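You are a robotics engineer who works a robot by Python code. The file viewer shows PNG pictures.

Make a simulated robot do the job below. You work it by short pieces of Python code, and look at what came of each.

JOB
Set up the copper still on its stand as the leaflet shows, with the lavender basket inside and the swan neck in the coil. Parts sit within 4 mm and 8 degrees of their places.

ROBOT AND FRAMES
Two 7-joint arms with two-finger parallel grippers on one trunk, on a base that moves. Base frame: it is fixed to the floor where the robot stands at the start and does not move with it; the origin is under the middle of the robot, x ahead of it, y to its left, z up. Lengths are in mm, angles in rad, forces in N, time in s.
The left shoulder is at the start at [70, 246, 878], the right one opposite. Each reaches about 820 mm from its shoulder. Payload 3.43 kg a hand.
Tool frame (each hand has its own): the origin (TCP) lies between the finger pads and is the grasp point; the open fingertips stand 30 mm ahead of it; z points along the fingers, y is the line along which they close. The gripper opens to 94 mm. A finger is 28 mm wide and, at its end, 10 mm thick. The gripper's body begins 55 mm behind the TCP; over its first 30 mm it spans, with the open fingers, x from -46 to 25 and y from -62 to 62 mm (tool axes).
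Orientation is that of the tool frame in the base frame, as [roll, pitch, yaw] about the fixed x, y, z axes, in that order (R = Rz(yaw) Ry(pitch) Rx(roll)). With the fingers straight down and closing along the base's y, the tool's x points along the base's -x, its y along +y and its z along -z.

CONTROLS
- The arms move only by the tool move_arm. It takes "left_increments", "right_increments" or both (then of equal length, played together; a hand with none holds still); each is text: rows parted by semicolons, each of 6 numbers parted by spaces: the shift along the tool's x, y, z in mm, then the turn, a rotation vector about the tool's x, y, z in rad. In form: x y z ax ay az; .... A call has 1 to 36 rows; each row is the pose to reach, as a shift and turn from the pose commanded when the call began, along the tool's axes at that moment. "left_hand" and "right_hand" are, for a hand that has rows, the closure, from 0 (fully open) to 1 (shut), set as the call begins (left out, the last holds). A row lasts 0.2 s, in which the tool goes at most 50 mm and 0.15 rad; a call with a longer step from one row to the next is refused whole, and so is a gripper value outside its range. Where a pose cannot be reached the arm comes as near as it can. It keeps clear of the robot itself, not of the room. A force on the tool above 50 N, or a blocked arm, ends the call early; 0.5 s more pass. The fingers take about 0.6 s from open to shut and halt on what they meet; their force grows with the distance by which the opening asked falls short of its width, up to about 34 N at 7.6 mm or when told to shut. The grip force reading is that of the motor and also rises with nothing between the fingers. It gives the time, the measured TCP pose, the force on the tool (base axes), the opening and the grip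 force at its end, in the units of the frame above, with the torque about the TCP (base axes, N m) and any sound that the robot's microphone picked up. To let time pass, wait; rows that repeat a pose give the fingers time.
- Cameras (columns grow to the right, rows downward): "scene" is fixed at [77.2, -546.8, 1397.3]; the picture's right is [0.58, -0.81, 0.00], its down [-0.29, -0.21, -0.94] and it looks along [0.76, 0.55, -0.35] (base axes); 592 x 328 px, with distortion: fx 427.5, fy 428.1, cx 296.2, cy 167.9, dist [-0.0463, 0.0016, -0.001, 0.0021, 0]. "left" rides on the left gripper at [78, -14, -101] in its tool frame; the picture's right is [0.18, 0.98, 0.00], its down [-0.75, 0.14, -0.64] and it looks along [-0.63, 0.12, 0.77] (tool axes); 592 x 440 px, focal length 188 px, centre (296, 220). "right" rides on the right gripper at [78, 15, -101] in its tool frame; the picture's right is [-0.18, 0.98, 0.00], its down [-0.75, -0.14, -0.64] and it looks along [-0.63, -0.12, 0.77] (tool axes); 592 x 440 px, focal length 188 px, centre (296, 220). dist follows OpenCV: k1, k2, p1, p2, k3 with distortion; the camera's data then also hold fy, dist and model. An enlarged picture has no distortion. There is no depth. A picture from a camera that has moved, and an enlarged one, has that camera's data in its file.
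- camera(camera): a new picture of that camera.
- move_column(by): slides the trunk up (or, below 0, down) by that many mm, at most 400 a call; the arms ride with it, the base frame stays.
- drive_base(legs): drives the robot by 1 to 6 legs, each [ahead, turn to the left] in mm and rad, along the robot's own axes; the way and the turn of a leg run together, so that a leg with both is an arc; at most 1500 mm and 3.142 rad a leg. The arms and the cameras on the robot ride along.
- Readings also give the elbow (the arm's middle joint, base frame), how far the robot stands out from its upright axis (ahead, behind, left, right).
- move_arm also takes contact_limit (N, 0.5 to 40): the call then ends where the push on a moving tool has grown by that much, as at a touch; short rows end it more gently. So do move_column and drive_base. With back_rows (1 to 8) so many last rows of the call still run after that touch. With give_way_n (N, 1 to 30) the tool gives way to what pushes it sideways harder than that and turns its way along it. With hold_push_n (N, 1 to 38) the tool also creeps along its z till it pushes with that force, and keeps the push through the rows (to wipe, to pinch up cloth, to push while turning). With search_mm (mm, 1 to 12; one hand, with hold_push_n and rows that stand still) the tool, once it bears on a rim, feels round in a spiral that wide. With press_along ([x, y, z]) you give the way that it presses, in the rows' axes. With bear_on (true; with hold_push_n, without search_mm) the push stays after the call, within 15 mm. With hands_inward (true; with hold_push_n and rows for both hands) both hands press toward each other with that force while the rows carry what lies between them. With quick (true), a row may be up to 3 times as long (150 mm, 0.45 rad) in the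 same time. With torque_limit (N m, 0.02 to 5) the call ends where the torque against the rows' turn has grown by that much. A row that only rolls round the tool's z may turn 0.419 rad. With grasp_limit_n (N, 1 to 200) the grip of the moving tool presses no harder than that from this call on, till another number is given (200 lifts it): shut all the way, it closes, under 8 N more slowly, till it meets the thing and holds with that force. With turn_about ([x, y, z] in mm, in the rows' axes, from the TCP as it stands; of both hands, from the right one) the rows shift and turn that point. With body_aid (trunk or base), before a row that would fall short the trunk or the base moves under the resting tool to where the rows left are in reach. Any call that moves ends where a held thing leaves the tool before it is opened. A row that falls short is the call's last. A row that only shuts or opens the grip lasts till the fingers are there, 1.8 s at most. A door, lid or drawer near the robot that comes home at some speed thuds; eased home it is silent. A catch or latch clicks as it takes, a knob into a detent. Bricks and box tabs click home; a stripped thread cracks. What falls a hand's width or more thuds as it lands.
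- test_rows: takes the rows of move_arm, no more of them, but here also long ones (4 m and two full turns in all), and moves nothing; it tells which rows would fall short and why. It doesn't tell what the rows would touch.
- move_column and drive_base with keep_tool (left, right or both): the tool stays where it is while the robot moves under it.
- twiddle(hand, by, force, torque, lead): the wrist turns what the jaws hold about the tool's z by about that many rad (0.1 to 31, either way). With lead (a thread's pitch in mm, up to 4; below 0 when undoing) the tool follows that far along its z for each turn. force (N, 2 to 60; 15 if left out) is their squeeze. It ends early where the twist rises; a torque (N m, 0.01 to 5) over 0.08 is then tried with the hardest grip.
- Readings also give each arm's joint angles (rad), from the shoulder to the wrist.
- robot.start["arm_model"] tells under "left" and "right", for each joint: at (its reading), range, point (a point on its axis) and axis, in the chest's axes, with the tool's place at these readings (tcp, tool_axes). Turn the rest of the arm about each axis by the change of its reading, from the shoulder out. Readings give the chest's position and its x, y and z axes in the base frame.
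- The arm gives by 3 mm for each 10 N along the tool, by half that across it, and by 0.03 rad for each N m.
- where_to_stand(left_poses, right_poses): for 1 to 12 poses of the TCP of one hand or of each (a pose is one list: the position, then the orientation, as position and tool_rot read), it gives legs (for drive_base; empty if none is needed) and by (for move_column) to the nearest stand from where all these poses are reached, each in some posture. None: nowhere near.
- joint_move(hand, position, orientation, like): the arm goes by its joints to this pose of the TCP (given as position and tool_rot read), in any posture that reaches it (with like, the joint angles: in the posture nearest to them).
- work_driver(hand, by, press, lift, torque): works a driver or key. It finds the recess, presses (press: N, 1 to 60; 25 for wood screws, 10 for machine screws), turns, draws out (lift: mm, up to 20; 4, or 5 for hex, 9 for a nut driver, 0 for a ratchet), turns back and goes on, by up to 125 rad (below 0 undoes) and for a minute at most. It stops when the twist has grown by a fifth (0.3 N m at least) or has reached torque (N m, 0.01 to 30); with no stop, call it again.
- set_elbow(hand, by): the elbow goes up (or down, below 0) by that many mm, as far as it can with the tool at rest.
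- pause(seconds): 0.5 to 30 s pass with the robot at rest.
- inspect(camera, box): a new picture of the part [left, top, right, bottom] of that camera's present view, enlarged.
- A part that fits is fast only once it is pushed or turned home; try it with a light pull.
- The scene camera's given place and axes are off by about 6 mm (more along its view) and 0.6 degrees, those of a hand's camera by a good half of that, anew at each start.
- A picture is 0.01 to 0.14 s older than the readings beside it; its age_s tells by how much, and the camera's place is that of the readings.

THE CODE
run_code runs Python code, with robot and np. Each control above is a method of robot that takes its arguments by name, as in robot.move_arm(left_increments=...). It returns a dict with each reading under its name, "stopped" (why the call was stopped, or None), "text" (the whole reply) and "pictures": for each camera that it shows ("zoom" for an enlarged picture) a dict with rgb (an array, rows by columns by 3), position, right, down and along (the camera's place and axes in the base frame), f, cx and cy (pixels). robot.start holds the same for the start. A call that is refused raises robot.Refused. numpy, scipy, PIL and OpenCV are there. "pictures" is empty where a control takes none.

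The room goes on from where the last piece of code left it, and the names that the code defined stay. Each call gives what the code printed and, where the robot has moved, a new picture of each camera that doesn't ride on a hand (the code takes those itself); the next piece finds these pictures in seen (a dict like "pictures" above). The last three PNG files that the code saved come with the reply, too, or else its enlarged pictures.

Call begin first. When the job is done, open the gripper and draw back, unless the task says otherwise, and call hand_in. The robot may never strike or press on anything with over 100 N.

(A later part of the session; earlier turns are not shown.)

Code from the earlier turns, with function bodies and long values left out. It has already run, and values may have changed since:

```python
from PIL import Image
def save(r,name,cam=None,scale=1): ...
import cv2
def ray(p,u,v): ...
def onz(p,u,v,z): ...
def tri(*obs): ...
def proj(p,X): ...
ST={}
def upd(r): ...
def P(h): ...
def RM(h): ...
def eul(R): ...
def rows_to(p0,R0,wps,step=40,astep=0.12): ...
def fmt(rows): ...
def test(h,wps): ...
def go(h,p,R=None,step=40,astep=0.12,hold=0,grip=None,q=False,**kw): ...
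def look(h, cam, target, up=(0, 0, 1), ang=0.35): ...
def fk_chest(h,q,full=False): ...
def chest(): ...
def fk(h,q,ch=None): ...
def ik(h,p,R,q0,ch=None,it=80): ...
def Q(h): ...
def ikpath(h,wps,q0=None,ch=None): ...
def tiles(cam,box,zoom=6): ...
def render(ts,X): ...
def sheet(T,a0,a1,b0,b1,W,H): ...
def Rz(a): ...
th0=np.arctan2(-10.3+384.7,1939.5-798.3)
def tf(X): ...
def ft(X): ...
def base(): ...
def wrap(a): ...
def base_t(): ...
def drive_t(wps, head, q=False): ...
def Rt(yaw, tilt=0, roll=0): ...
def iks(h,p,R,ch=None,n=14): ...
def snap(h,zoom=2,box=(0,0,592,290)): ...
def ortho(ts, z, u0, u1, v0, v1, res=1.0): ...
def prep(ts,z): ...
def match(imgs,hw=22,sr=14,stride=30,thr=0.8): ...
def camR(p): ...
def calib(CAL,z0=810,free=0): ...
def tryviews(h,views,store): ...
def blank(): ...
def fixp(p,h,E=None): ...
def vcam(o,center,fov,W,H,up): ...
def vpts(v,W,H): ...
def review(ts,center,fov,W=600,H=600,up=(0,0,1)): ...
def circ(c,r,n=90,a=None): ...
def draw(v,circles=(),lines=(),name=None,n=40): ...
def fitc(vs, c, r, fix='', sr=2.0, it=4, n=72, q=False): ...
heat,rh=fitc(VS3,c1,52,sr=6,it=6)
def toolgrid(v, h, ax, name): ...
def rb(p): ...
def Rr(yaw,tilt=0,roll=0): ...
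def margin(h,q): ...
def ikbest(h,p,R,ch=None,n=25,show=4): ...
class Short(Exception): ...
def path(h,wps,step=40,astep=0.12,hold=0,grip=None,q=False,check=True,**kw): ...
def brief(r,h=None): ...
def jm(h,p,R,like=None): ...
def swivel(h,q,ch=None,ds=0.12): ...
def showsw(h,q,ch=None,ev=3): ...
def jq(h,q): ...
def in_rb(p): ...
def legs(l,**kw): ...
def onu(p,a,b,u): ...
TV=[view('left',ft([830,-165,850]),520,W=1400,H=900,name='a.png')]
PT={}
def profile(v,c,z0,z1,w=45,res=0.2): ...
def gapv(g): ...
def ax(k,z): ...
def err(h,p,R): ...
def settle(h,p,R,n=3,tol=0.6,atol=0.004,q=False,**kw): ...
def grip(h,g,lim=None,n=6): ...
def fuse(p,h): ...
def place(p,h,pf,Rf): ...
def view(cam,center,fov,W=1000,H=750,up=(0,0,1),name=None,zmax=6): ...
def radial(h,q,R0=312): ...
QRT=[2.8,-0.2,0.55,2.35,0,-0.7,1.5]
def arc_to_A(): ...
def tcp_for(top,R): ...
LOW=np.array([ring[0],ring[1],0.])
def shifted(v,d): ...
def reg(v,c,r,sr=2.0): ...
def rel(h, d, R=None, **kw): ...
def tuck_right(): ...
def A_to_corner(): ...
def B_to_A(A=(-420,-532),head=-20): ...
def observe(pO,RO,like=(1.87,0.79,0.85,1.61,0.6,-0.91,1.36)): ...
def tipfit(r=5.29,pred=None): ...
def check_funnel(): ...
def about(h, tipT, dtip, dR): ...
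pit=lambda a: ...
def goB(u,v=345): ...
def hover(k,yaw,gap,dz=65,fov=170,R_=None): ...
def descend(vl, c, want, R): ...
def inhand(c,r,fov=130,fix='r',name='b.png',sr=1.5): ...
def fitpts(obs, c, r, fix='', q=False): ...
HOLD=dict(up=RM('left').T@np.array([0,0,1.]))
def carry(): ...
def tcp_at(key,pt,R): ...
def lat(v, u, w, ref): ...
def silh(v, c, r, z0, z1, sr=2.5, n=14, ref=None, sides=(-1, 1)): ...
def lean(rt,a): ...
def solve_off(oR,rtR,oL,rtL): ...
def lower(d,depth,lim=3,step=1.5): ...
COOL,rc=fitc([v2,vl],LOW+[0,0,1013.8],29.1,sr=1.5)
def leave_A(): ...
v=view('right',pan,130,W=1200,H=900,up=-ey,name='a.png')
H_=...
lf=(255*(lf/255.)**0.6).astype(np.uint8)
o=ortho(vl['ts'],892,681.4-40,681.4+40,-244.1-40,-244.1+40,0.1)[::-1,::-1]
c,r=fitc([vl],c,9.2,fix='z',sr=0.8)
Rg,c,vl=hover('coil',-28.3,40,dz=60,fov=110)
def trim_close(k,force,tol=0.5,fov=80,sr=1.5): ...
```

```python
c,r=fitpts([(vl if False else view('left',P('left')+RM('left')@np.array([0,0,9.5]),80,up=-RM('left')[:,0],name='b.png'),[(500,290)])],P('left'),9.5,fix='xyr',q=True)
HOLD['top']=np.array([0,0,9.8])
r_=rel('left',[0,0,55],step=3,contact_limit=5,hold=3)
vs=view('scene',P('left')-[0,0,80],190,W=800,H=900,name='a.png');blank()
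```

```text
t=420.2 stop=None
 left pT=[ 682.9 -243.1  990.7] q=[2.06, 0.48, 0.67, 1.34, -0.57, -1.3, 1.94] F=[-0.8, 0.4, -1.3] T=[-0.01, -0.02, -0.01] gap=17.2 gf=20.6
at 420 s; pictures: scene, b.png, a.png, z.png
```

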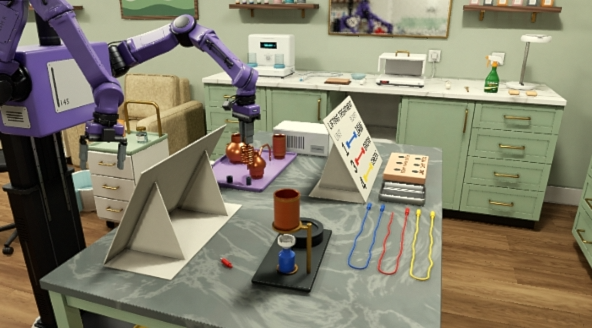

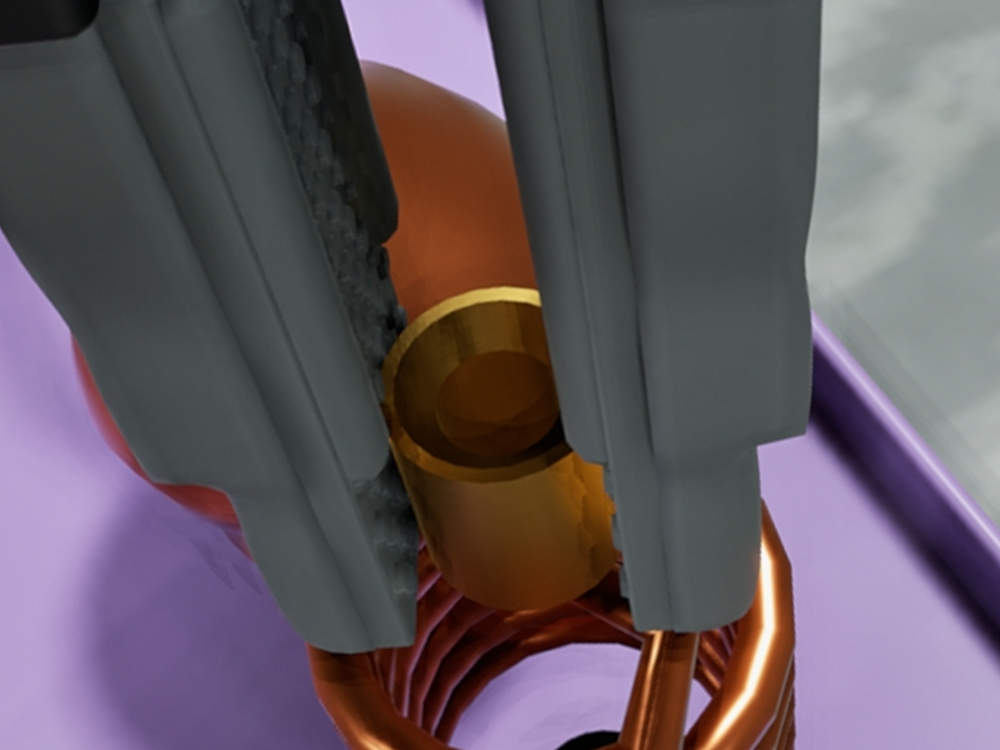

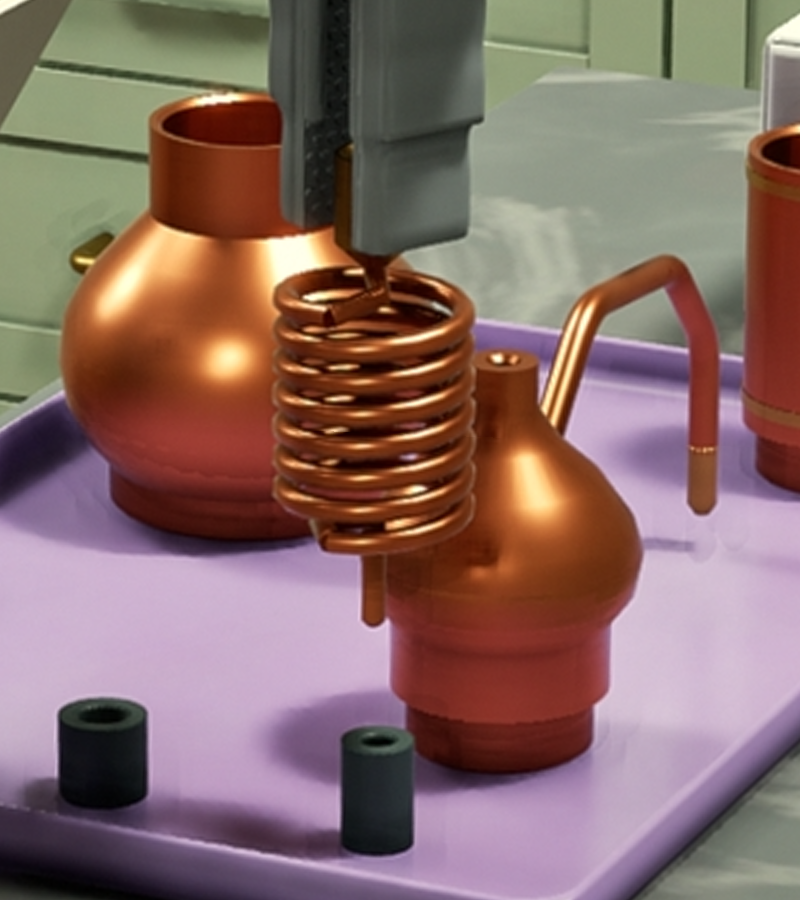

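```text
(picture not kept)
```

```python
def carry(z=1190,R=None):
    p=P('left');pC=rb([410,170,z])
    path('left',[(np.array([p[0],p[1],1130]),None),(pC,Rr(0,0) if R is None else R)],step=30,q=True)
carry(1150)
r=upd(robot.move_column(by=40));print(ST['chest position'],ST['trunk travel left (down, up)'],P('left')[2])
B_to_A((-375,-595),-35)
observe(ft([90,-770,1000]),Rt(63,92,180))
Rg=Rt(-25,0);HOLD['tip']=np.array([0,0,130.])
p1=tcp_at('tip',COOL+[0,0,16],Rg)
path('left',[(np.array([p1[0],p1[1],1190]),Rg),(p1,Rg)],step=25,hold=2)
v=view('right',COOL+[0,0,40],170,W=800,H=900)
vl=view('left',COOL+[0,0,25],130,up=-Rg[:,0],W=900,H=900)
Image.fromarray(np.hstack([v['rgb'],vl['rgb']])).save('a.png');blank()
```

```text
[703.7, 888.6, 1252.4] [-833.0, 7.0] 1189.2
radial (564, 584, 558) (480, 308, 482) chest 1252.4 left z 1189.2 elbow [ 213.7  438.3 1416.6]
legs [[0.0, -1.5], [446.02, 0.0], [0.0, -0.08]] -> base_t [-2.032, 315.241, -3.141] stop None
base_t [-219.2  227.2] -134.5 rad 316.0 stop None []
base_t [-312.1 -195.3] -90.0 rad 368.0 stop None []
legs [[0.0, -0.16], [404.58, 0.0], [0.0, 1.12]] -> base_t [-370.336, -594.373, -0.61] stop None
t=448.8 stop=None
 right pT=[  70.1 -799.7 1049.4] q=[1.69, 0.38, 0.96, 1.52, 0.64, -0.82, 1.24] F=[-0.7, 0.6, -0.9] T=[-0.01, 0.0, 0.03] gap=94.0 gf=0.1
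t=450.1 stop=None
 right pT=[  88.6 -770.8 1000.6] q=[1.31, 0.3, 1.16, 1.29, 0.77, -0.96, 1.02] F=[0.5, -0.2, -0.3] T=[0.02, 0.0, -0.05] gap=94.0 gf=0.0
t=452.9 stop=None
 left pT=[ 210.  -549.3 1158.1] q=[2.58, 1.24, 0.7, 1.9, -0.65, -1.92, 1.33] F=[-0.6, -1.2, -1.1] T=[0.04, 0.01, 0.03] gap=17.2 gf=20.3
at 453 s; pictures: scene, a.png, z.png
```

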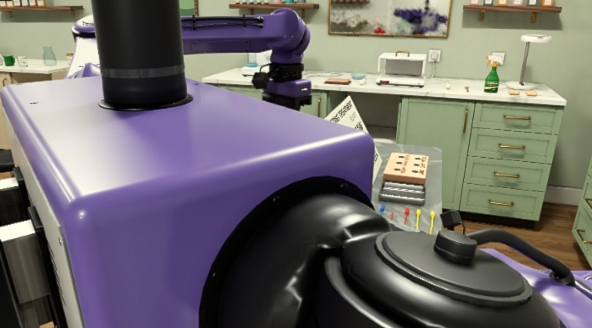

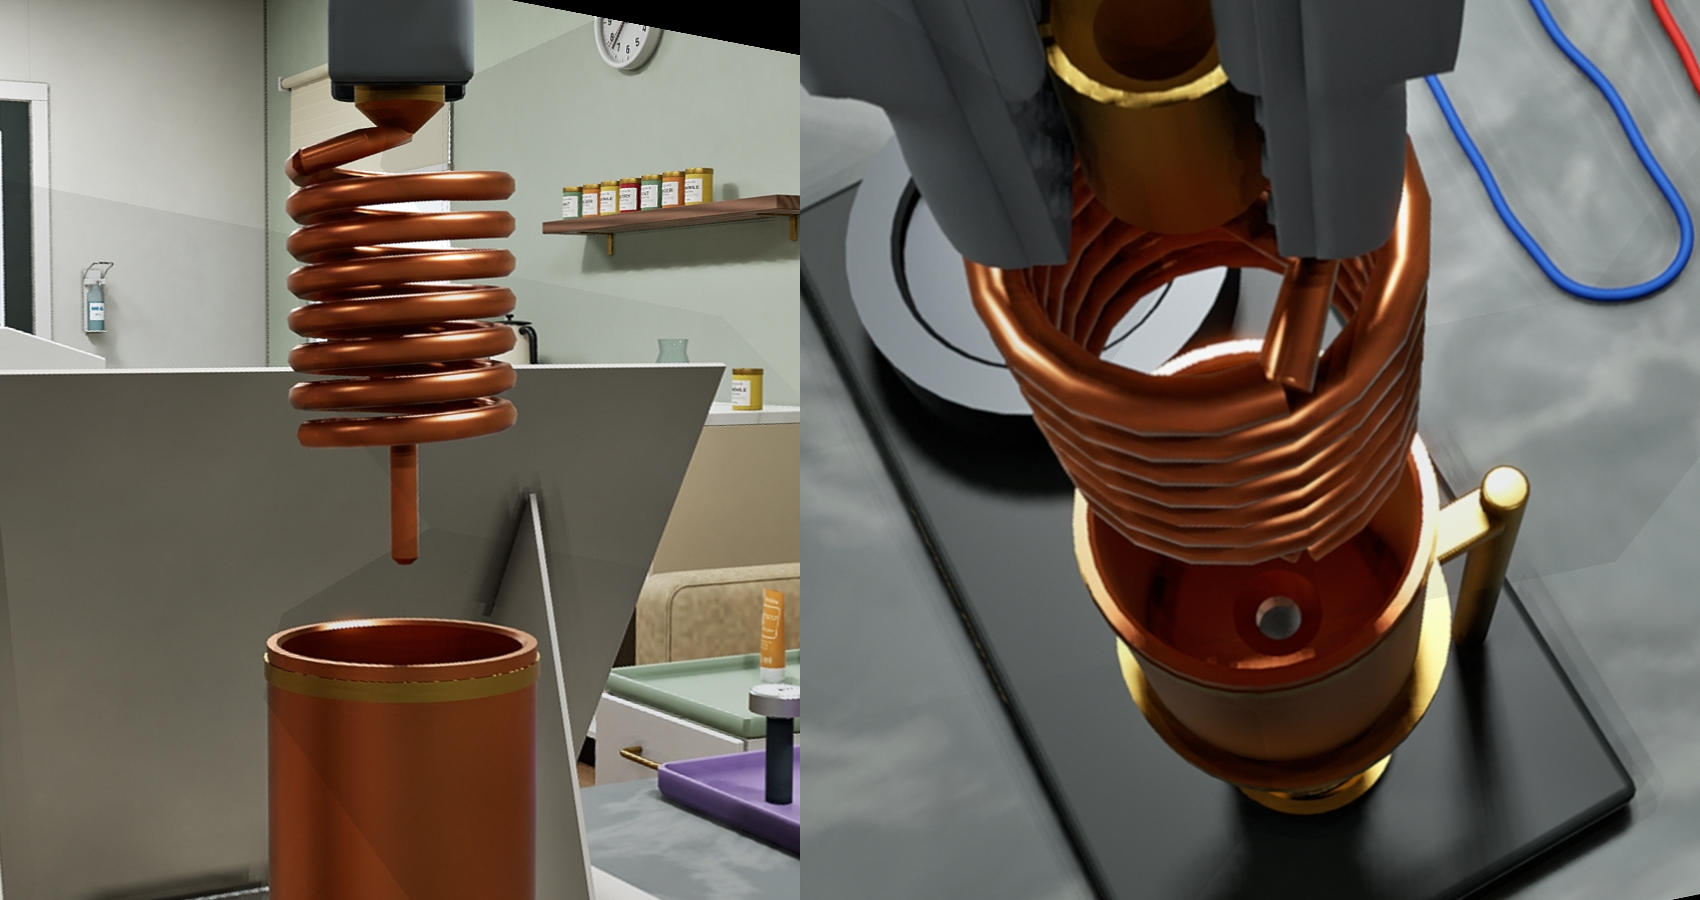

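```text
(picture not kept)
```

```python
v2,vl2=reg(v,COOL,28.9,sr=1.2),reg(vl,COOL,28.9,sr=1.2)
m,rtR=silh(v2,COOL,3,1034,1052,sr=2)
print([np.round(lat(v2,*p,COOL)[:2],2).tolist() for p in ((354,93),(444,93),(404.5,563),(287,205),(515,185),(289,398),(516,415),(268,645),(538,645))])
tip=vl2['tp']+vl2['tR']@HOLD['tip'];print('tip by tool pose',tf(tip),'top',tf(vl2['tp']+vl2['tR']@HOLD['top']),tf(COOL))
print([np.round(lat(vl2,p[0]-800,p[1],COOL)[:2],2).tolist() for p in ((965,262),(1431,215),(1058,458),(1419,410),(1073,510),(1441,500))])
rtL=lat(vl2,450,450,COOL)[2];print((tip-COOL)@rtL)
_=draw(vl2,[(COOL,28.9),(tip+[0,0,32],24),(tip+[0,0,80],24)],name='a.png');blank()
```

```text
reg [-0.   0.2  0.8]
  reg [ 0.4 -1.4  0.2]
  silh: offset at z0 0.76, at z1 0.64, r 2.70 rt [0.9, -0.44, 0.0]
[[-9.73, 1129.1], [9.12, 1129.1], [0.86, 1029.99], [-23.87, 1105.81], [24.08, 1109.98], [-23.63, 1065.2], [24.51, 1061.59], [-28.36, 1012.32], [29.44, 1012.32]]
tip by tool pose [ 210.7 -550.1 1028.4] top [ 210.  -550.2 1148.6] [ 210.1 -549.4 1013.4]
[[-22.99, 1113.28], [25.61, 1100.74], [-24.4, 1054.14], [26.02, 1041.31], [-26.25, 1031.94], [31.19, 995.31]]
0.5122184933736269
at 453 s; pictures: a.png, z.png
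```

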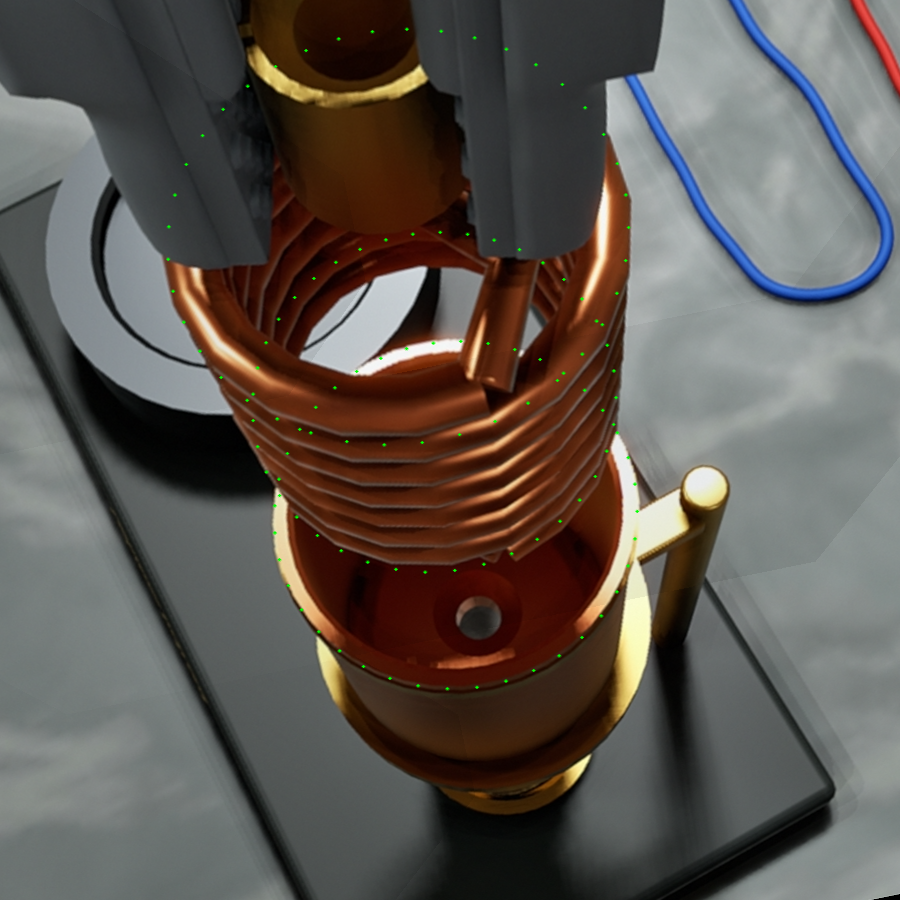

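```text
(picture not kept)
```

```python
HOLD['tip']=np.array([-0.9,0,128.3])
p,R=about('left',HOLD['tip'],-0.3*rtR-0.6*rtL+[0,0,-35],lean(rtR,0.010))
r=go('left',p,R,step=4,contact_limit=2.5,hold=2)
def pair(c,fov=110,W=850,H=850,cl=None,fl=None):
    v=view('right',c,fov,W=W,H=H);vl=view('left',c if cl is None else cl,fl or fov,up=-RM('left')[:,0],W=W,H=H)
    Image.fromarray(np.hstack([v['rgb'],vl['rgb']])).save('a.png');return v,vl
v,vl=pair(COOL+[0,0,20]);blank()
vl2=reg(vl,COOL,28.9,sr=1.2);tip=vl2['tp']+vl2['tR']@HOLD['tip'];print('left offset',(tip-COOL)@rtL,tf(tip))
silh(v,COOL,28.9,975,1003);silh(v,COOL,24,1025,1070)
```

```text
t=455.6 stop=None
 left pT=[ 210.  -549.7 1123.4] q=[2.52, 1.24, 0.68, 1.92, -0.74, -1.83, 1.28] F=[0.3, -0.5, -0.9] T=[0.0, -0.03, -0.01] gap=17.2 gf=20.2
  reg [ 0.3 -1.   0.2]
left offset 0.11845019446577133 [ 210.7 -549.7  995.8]
  silh: offset at z0 0.00, at z1 -0.05, r 28.68 rt [0.9, -0.44, 0.0]
  silh: offset at z0 -0.10, at z1 -1.00, r 23.50 rt [0.9, -0.44, 0.0]
at 456 s; pictures: scene, a.png, z.png
```

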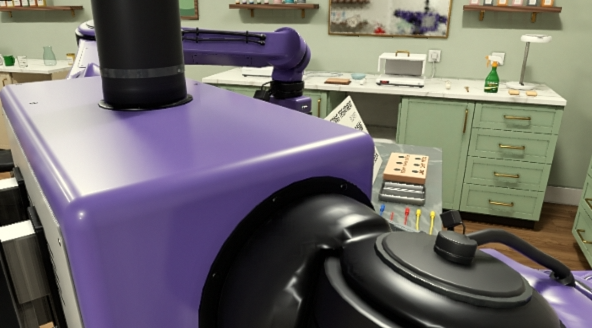

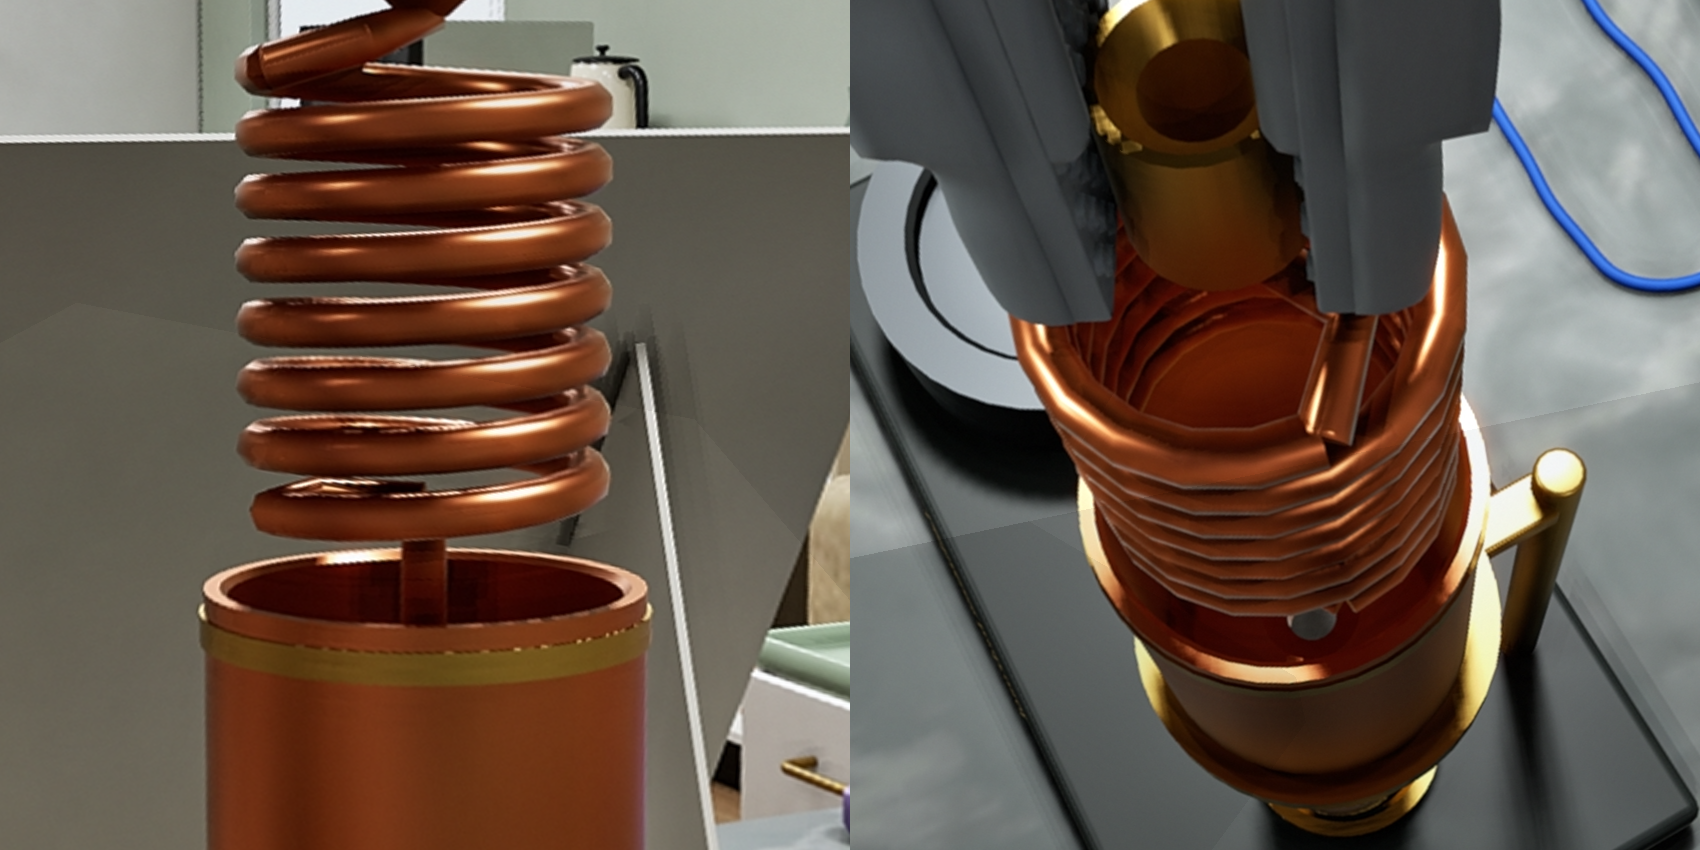

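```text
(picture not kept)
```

```python
r=rel('left',[0,0,-45],step=3,contact_limit=2.5,hold=2)
v,vl=pair(COOL+[0,0,15]);blank()
vl2=reg(vl,COOL,28.9,sr=1.2);tip=vl2['tp']+vl2['tR']@HOLD['tip'];print('left offset',(tip-COOL)@rtL,tf(tip))
silh(v,COOL,28.9,975,1003);silh(v,COOL,9.5,1044,1048,sr=2)
```

```text
t=459.1 stop=None
 left pT=[ 210.  -549.8 1079.3] q=[2.43, 1.25, 0.65, 1.93, -0.86, -1.7, 1.23] F=[-0.4, 0.4, -0.7] T=[-0.01, -0.02, 0.01] gap=17.2 gf=19.9
  reg [ 0.4 -1.   0.3]
left offset 0.7172383066713042 [ 210.3 -550.2  951.5]
  silh: offset at z0 0.00, at z1 -0.05, r 28.68 rt [0.9, -0.44, 0.0]
  silh: offset at z0 0.48, at z1 0.28, r 8.68 rt [0.9, -0.44, 0.0]
at 459 s; pictures: scene, a.png, z.png
```

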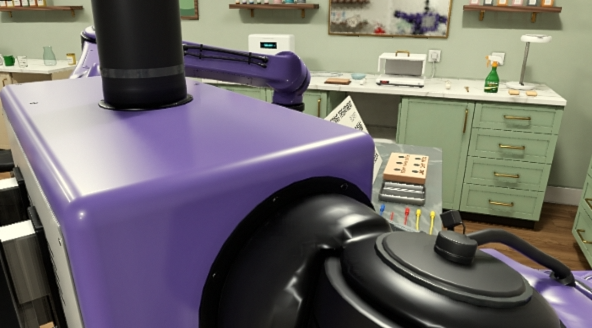

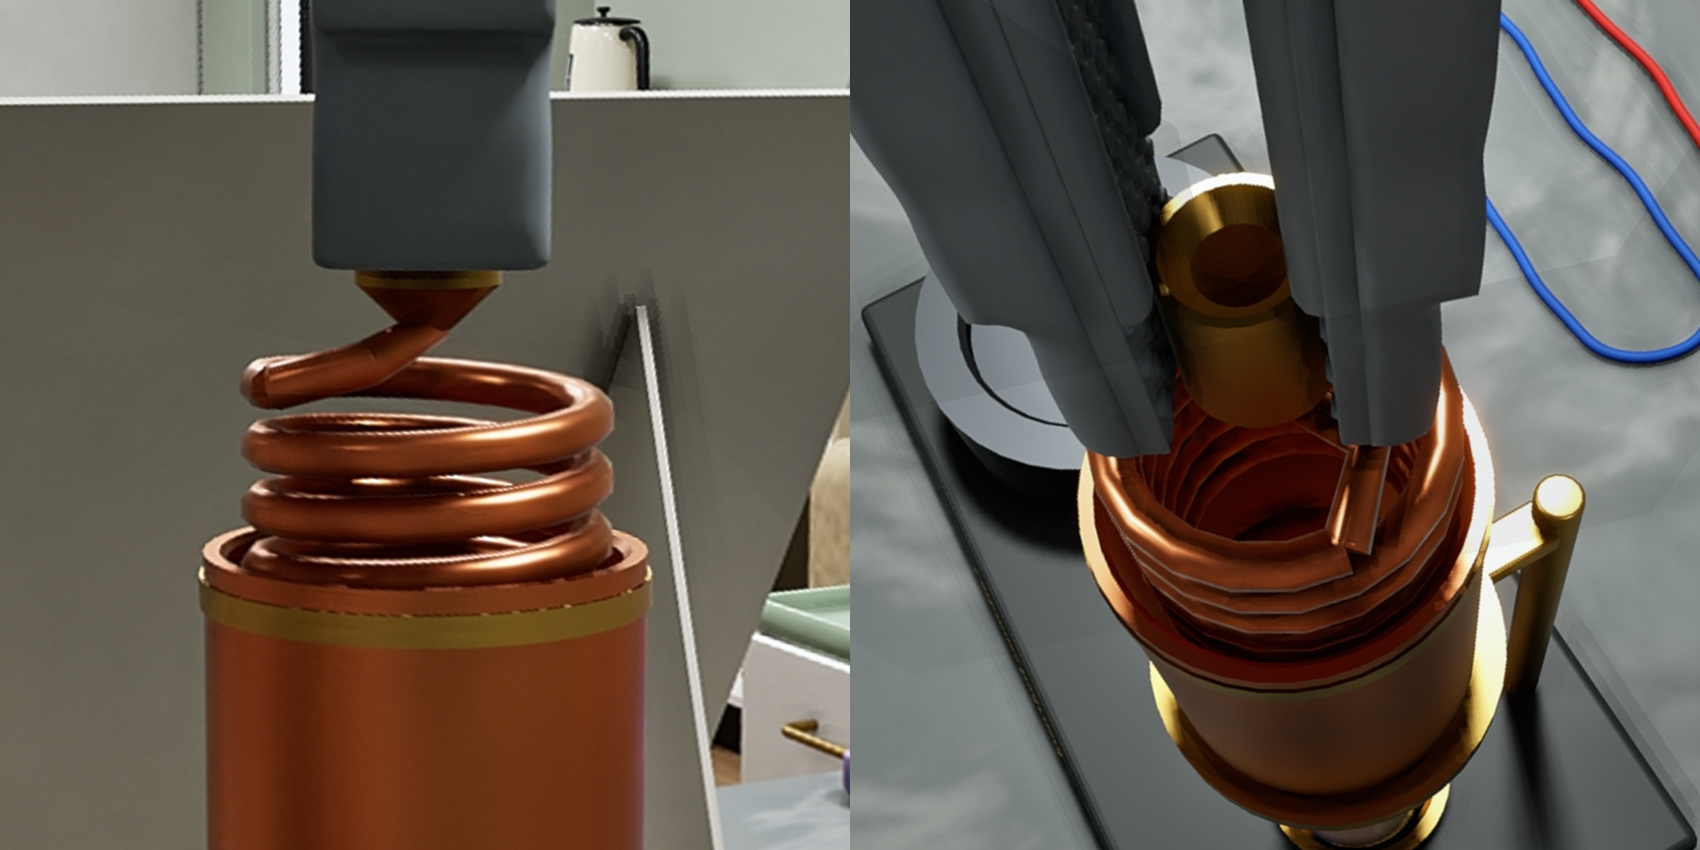

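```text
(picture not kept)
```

```python
lower(-0.3*rtR-0.5*rtL,42,lim=2.5,step=1.5)
print('tip z',(P('left')+RM('left')@HOLD['tip'])[2])
v=view('right',LOW+[0,0,975],170,W=800,H=950,name='a.png');blank()
```

```text
t=464.8 stop=stopped in row 26 (left hand): the force on the tool changed by as much as was asked; the commanded pose now lies on the row's line, as far along as the tool got
 left pT=[ 210.2 -548.9 1046.8] q=[2.33, 1.26, 0.66, 1.94, -0.95, -1.61, 1.21] F=[-0.1, 0.0, -0.8] T=[0.01, 0.01, -0.02] gap=17.2 gf=19.9
  # stopped in row 26 (left hand): the force on the tool changed by as much as was asked; the commanded pose now lies on the row's line, as far along as the tool got
moved [ -0.4   1.5 -33. ]
t=465.6 stop=None
 left pT=[ 209.6 -548.3 1046.3] q=[2.33, 1.27, 0.66, 1.94, -0.95, -1.61, 1.21] F=[0.0, -0.4, -0.1] T=[0.01, 0.04, 0.02] gap=17.2 gf=19.8
tip z 917.9977374039795
at 466 s; pictures: scene, a.png, z.png
```

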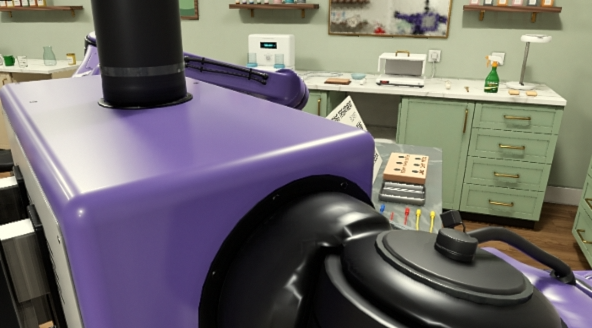

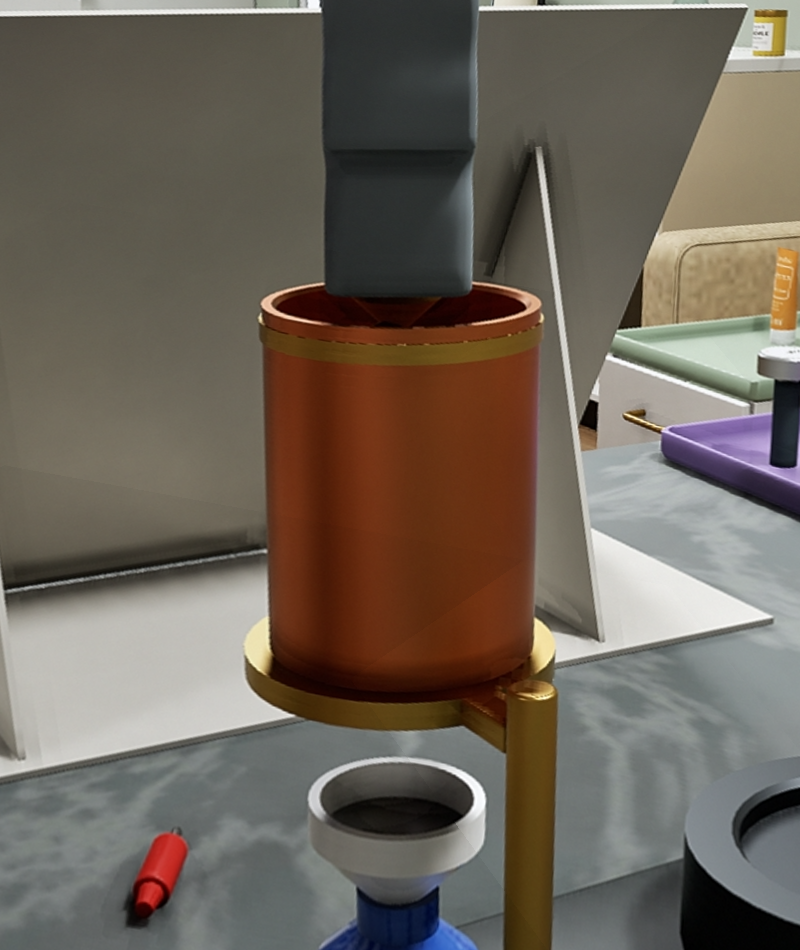

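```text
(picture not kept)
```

```python
grip('left',gapv(27),n=5)
rel('left',[0,0,65],step=6,contact_limit=3,hold=1)
go('right',ft([90,-770,880]),Rt(63,100,180),hold=1,q=True)
v=view('right',LOW+[0,0,960],200,W=800,H=900)
vl=view('left',LOW+[0,0,1020],100,up=-Rg[:,0],W=900,H=900)
v2,vl2=reg(v,COOL,28.9,sr=1.2),reg(vl,COOL,28.9,sr=1.2)
SOCK,rs=fitc([vl2],LOW+[0,0,1037],9.5,fix='r',sr=1.2)
silh(v2,COOL,9.5,1018,1034)
Image.fromarray(np.hstack([draw(v2,[(SOCK,rs)]),draw(vl2,[(SOCK,rs),(COOL,28.9)])])).save('a.png');blank()
```

```text
t=467.4 stop=None
 left pT=[ 208.6 -548.2 1045.1] q=[2.33, 1.27, 0.66, 1.94, -0.95, -1.61, 1.21] F=[0.4, 0.1, 0.6] T=[0.01, 0.0, 0.01] gap=27.3 gf=0.0
t=470.6 stop=None
 left pT=[ 210.8 -548.2 1109.7] q=[2.49, 1.25, 0.67, 1.93, -0.78, -1.79, 1.27] F=[0.4, 0.5, 0.0] T=[-0.01, -0.02, -0.01] gap=27.3 gf=0.1
  reg [ 1.4 -0.6 -0.4]
  reg [-0.4 -0.8 -0.1]
fit [209.32, -548.39, 1035.56] r 9.5 n 71 med 0.03
  silh: offset at z0 -0.50, at z1 -0.50, r 9.10 rt [0.9, -0.44, 0.0]
at 472 s; pictures: scene, a.png, z.png
```

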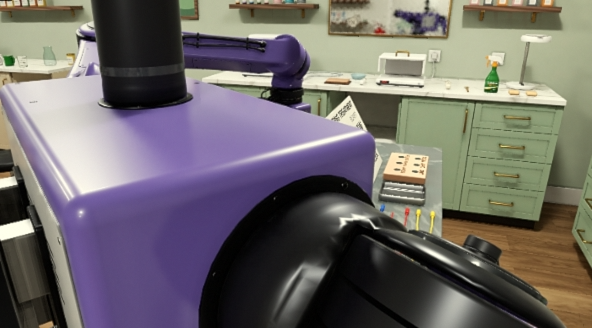

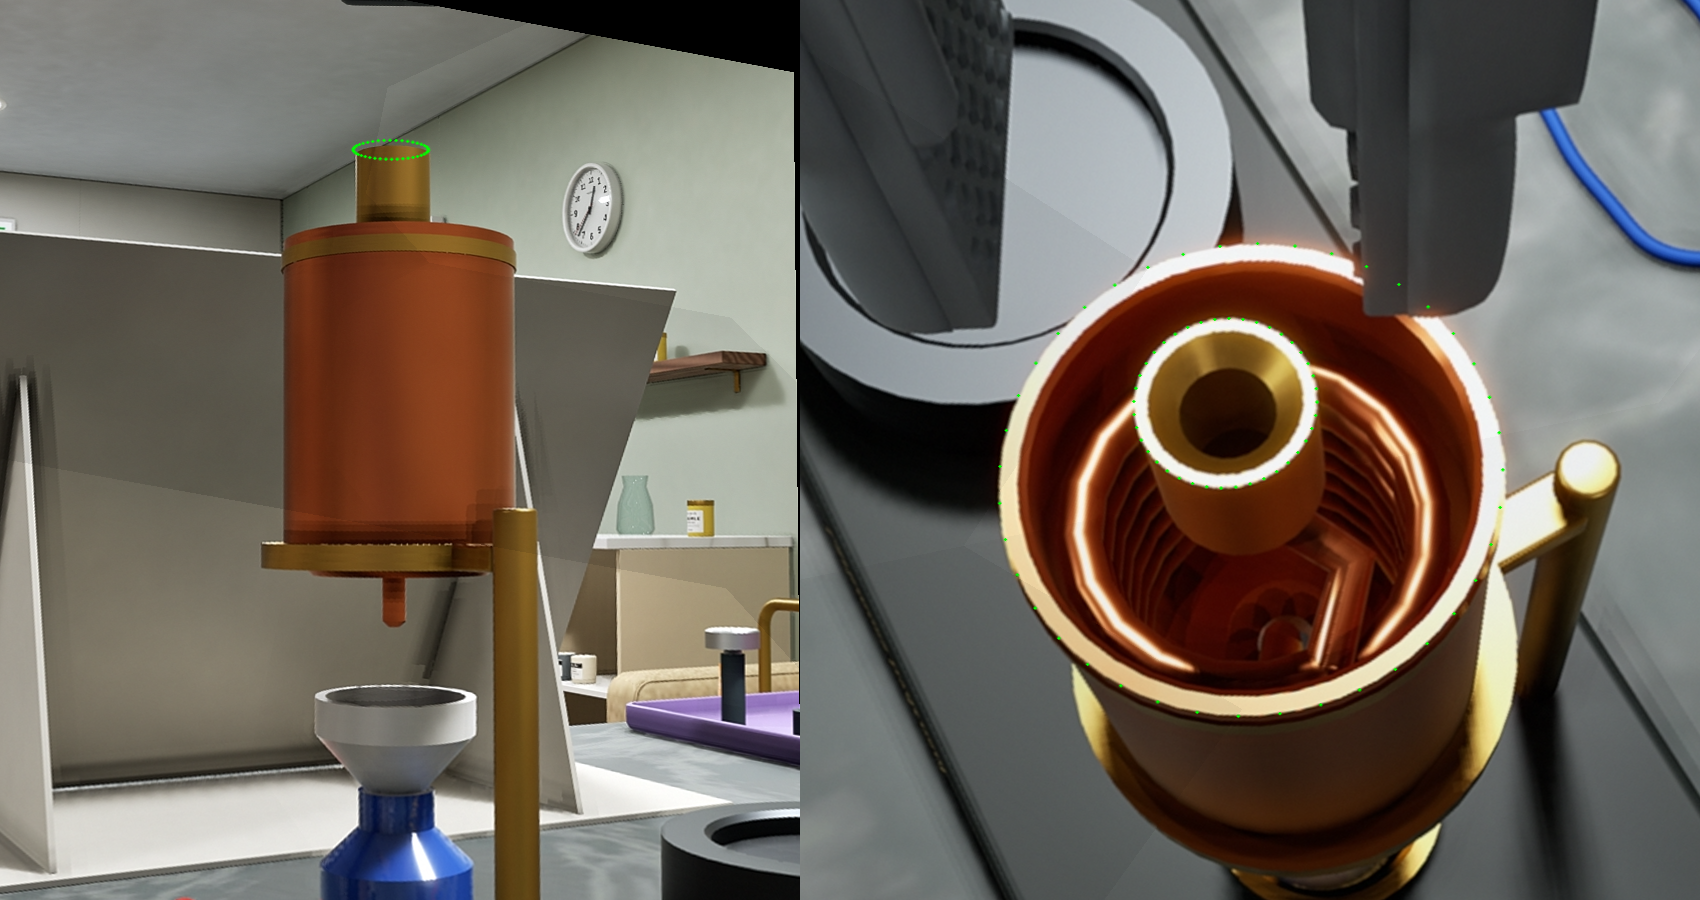

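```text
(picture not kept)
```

```python
def leave_A(z=1190):
    p=P('left');pC=rb([410,170,1190])
    zz=max(p[2],z)
    path('left',[(np.array([p[0],p[1],zz]),None),(np.array([pC[0],pC[1],zz]),Rr(0,0)),(pC,Rr(0,0))],step=35,q=True)
    tuck_right();A_to_corner()
leave_A();goB(660)
Rg,c,vl=hover('pot',-90,78)
```

```text
t=478.8 stop=None
 right pT=[-197.7 -857.  1027.3] q=[2.78, -0.17, 0.56, 2.35, -0.06, -0.71, 1.56] F=[-0.8, 0.0, 0.3] T=[-0.01, 0.01, -0.03] gap=94.0 gf=0.1
radial (564, 591, 558) (487, 308, 490) chest 1252.4 left z 1191.8 elbow [ 208.3  435.3 1420.9]
legs [[0.0, -1.1], [-398.38, 0.0], [0.0, 0.14]] -> base_t [-319.36, -193.909, -1.553] stop None
base_t [-238.  219.] -134.9 rad 323.0 stop None []
base_t [-12.5 310.3] -180.0 rad 311.0 stop None []
legs [[0.0, 0.05], [-673.4, 0.0], [0.0, 1.52]] -> base_t [658.714, 346.106, -1.576] stop None
t=502.2 stop=None
 left pT=[ 898.2 -104.4  978.8] q=[2.07, 0.89, 0.73, 1.99, -1.1, -1.24, 1.29] F=[0.2, 0.5, -0.4] T=[0.0, 0.02, -0.01] gap=78.0 gf=0.1
fit [896.27, -106.98, 913.63] r 27.97 n 72 med 0.24
fit [896.17, -106.43, 915.09] r 27.97 n 72 med 0.05
in tool [-2.7 -1.6 65.4]
at 502 s; pictures: scene, a.png, z.png
```

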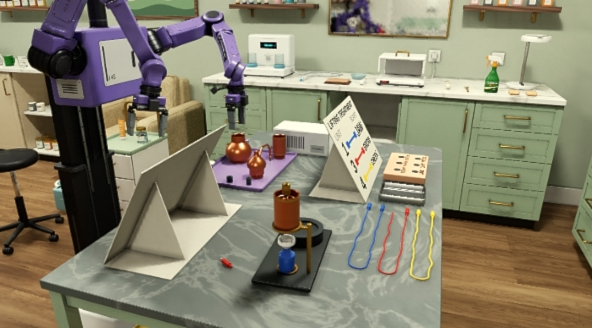

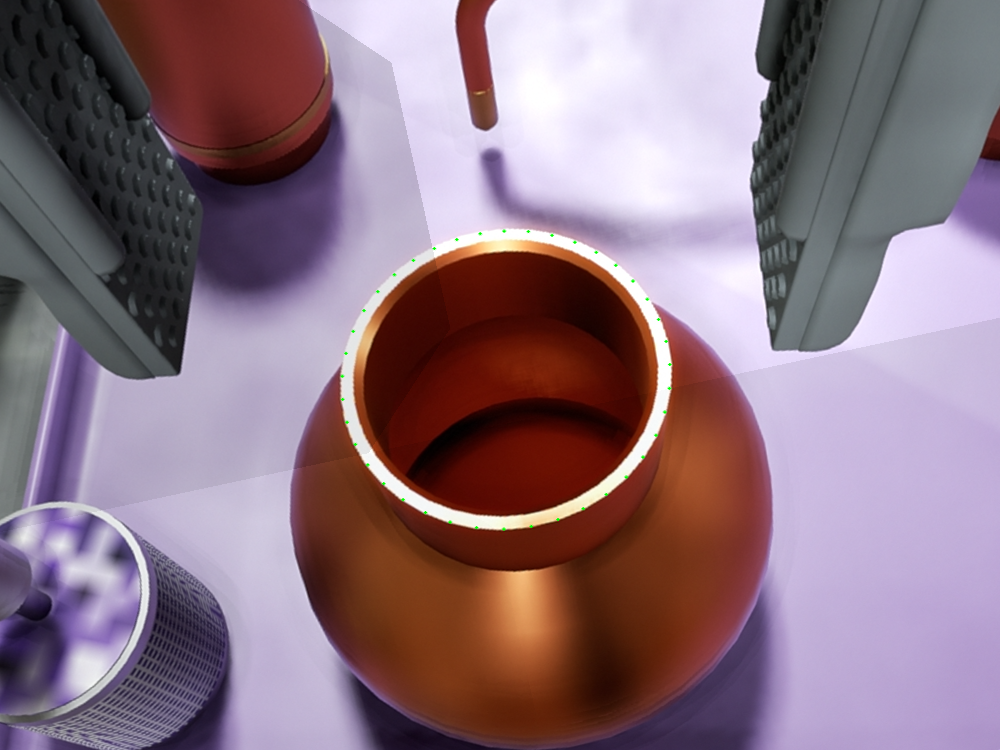

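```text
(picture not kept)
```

```python
nb,_=fitpts([(TV[2],[(553,558)]),(TV[1],[(350,471)])],ax('pot',888),28.1,fix='xyr')
PT['pot']=(c,28.3)
depth=min(24,913.6-nb[2]-2.5);print(depth)
descend(vl,c,[0,0,30-depth],Rg)
t,vl=inhand(*PT['pot'],name='a.png',sr=1.0);blank()
```

```text
pts fit [896.98, -106.14, 888.7] 28.1 0.1
22.395619351212417
t=505.4 stop=None
 left pT=[ 897.7 -106.6  920.5] q=[1.92, 0.84, 0.74, 1.92, -1.23, -1.12, 1.28] F=[-0.6, -0.1, 0.0] T=[0.0, 0.0, -0.02] gap=78.0 gf=0.2
fit [897.3, -108.34, 912.63] r 28.3 n 72 med 0.04
in tool [-0.85, 0.34, 8.21]
at 505 s; pictures: scene, a.png, z.png
```

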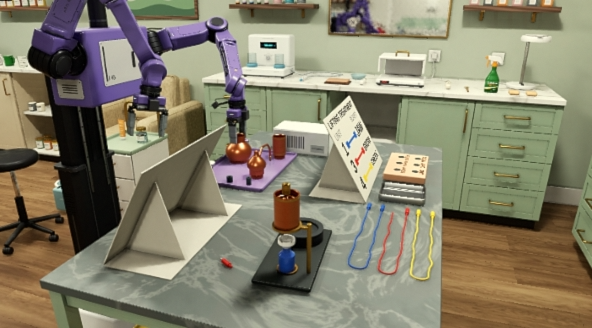

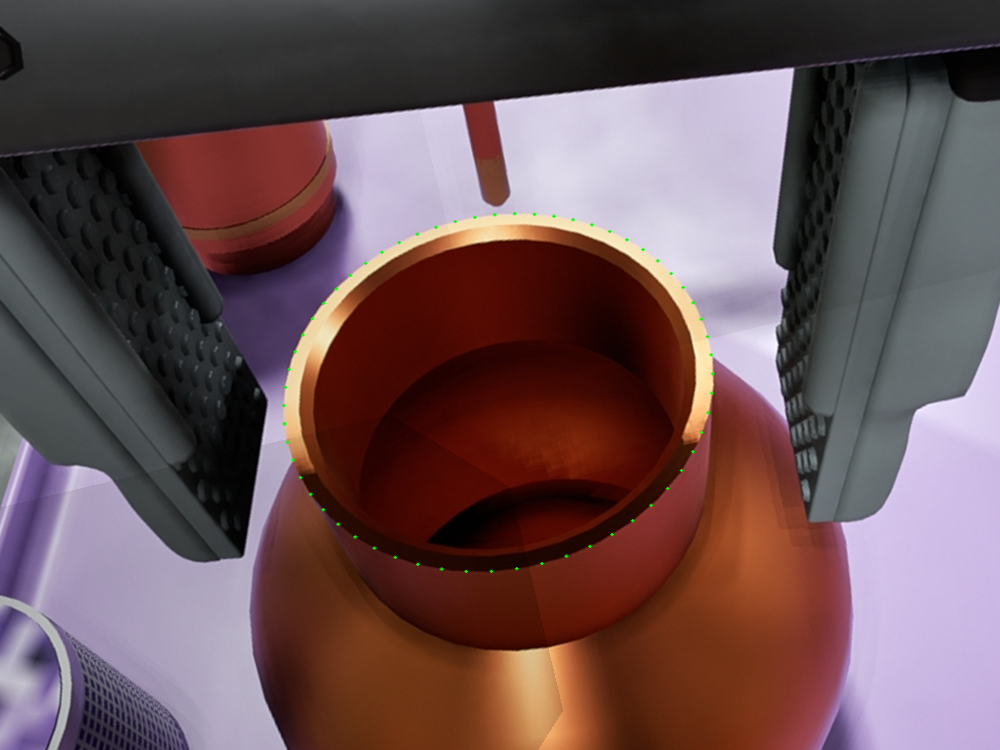

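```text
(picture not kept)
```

```python
grip('left',1.0,200,n=6)
HOLD.clear();HOLD['up']=RM('left').T@np.array([0,0,1.])
t,vl=inhand(P('left')+RM('left')@t,28.3,sr=0.8,name='a.png')
r_=rel('left',[0,0,40],step=4,hold=4)
t,vl=inhand(P('left')+RM('left')@t,28.3,sr=0.8,name='b.png');HOLD['top']=t;blank()
```

```text
t=507.0 stop=None
 left pT=[ 897.8 -106.6  920.5] q=[1.92, 0.84, 0.74, 1.92, -1.23, -1.12, 1.28] F=[-0.8, 0.6, -0.2] T=[-0.03, 0.0, 0.01] gap=54.8 gf=33.9
fit [898.59, -107.59, 911.5] r 28.3 n 45 med 0.11
in tool [-0.07, 1.54, 9.34]
t=509.9 stop=None
 left pT=[ 895.4 -107.6  961.1] q=[2.0, 0.88, 0.75, 1.96, -1.14, -1.22, 1.29] F=[-0.1, -0.5, -3.7] T=[0.01, -0.01, 0.02] gap=54.8 gf=34.2
fit [897.18, -107.84, 952.24] r 28.3 n 39 med 0.07
in tool [0.15, 1.46, 9.15]
at 510 s; pictures: scene, a.png, b.png, z.png
```

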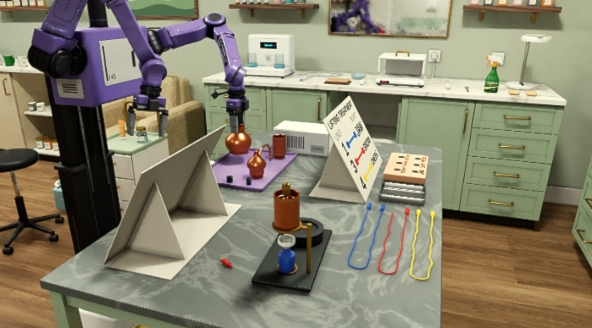

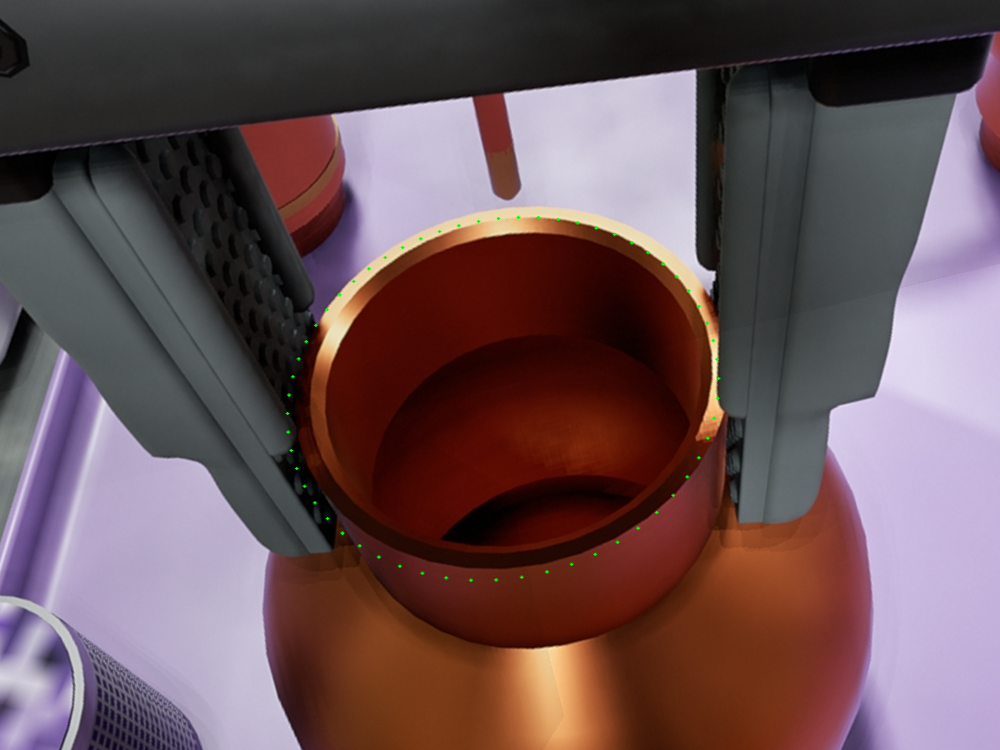

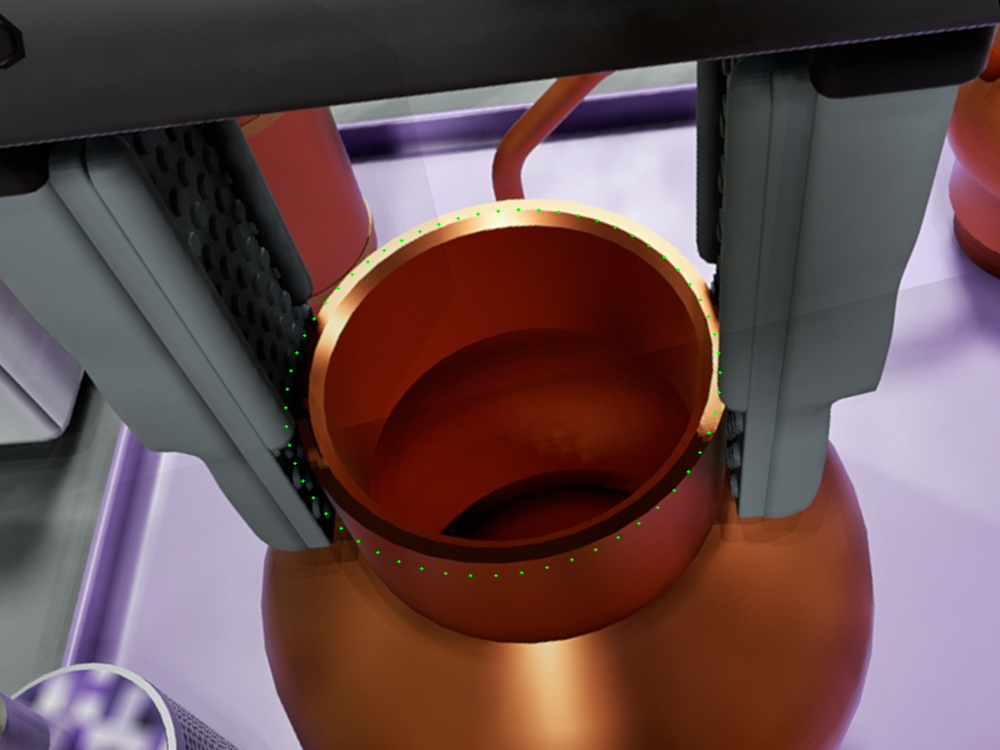

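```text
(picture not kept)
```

```python
HOLD['top']=np.array([-0.6,0,7.8]);HOLD['tip']=HOLD['top']+[0,0,110]
carry();B_to_A((-328,-595),-35)
observe(ft([170,-780,900]),Rt(52,80,180))
Rg=Rt(-38,0)
p1=tcp_at('tip',heat+[0,0,20],Rg)
path('left',[(np.array([p1[0],p1[1],1190]),Rg),(p1,Rg)],step=25,hold=2)
v,vl=pair(heat+[0,0,45],190,fl=190);blank()
```

```text
radial (563, 590, 557) (484, 305, 487) chest 1254.8 left z 1189.6 elbow [ 207.6  434.8 1425.7]
legs [[0.0, -1.52], [659.45, 0.0], [0.0, -0.05]] -> base_t [-1.334, 308.066, -3.132] stop None
base_t [-220.   219.1] -134.7 rad 310.0 stop None []
base_t [-318.8 -201.2] -91.0 rad 377.0 stop None []
legs [[0.0, -0.01], [393.86, 0.0], [0.0, 0.98]] -> base_t [-326.024, -595.965, -0.616] stop None
t=536.4 stop=None
 right pT=[  70.5 -799.6 1049.5] q=[1.71, 0.51, 0.96, 1.72, 0.58, -0.73, 1.17] F=[0.0, 0.6, -0.3] T=[-0.03, 0.03, -0.02] gap=94.0 gf=0.1
t=538.2 stop=None
 right pT=[ 169.4 -781.1  902. ] q=[1.17, 0.17, 1.14, 1.06, 0.7, -0.73, 0.9] F=[1.2, 0.7, 0.0] T=[-0.02, -0.02, 0.02] gap=94.0 gf=0.2
t=543.1 stop=None
 left pT=[ 362.9 -539.1  985.3] q=[2.01, 1.08, 0.75, 1.46, -0.91, -1.39, 0.59] F=[-0.4, -0.6, -4.7] T=[0.03, 0.0, 0.02] gap=54.8 gf=34.5
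at 543 s; pictures: scene, a.png, z.png
```

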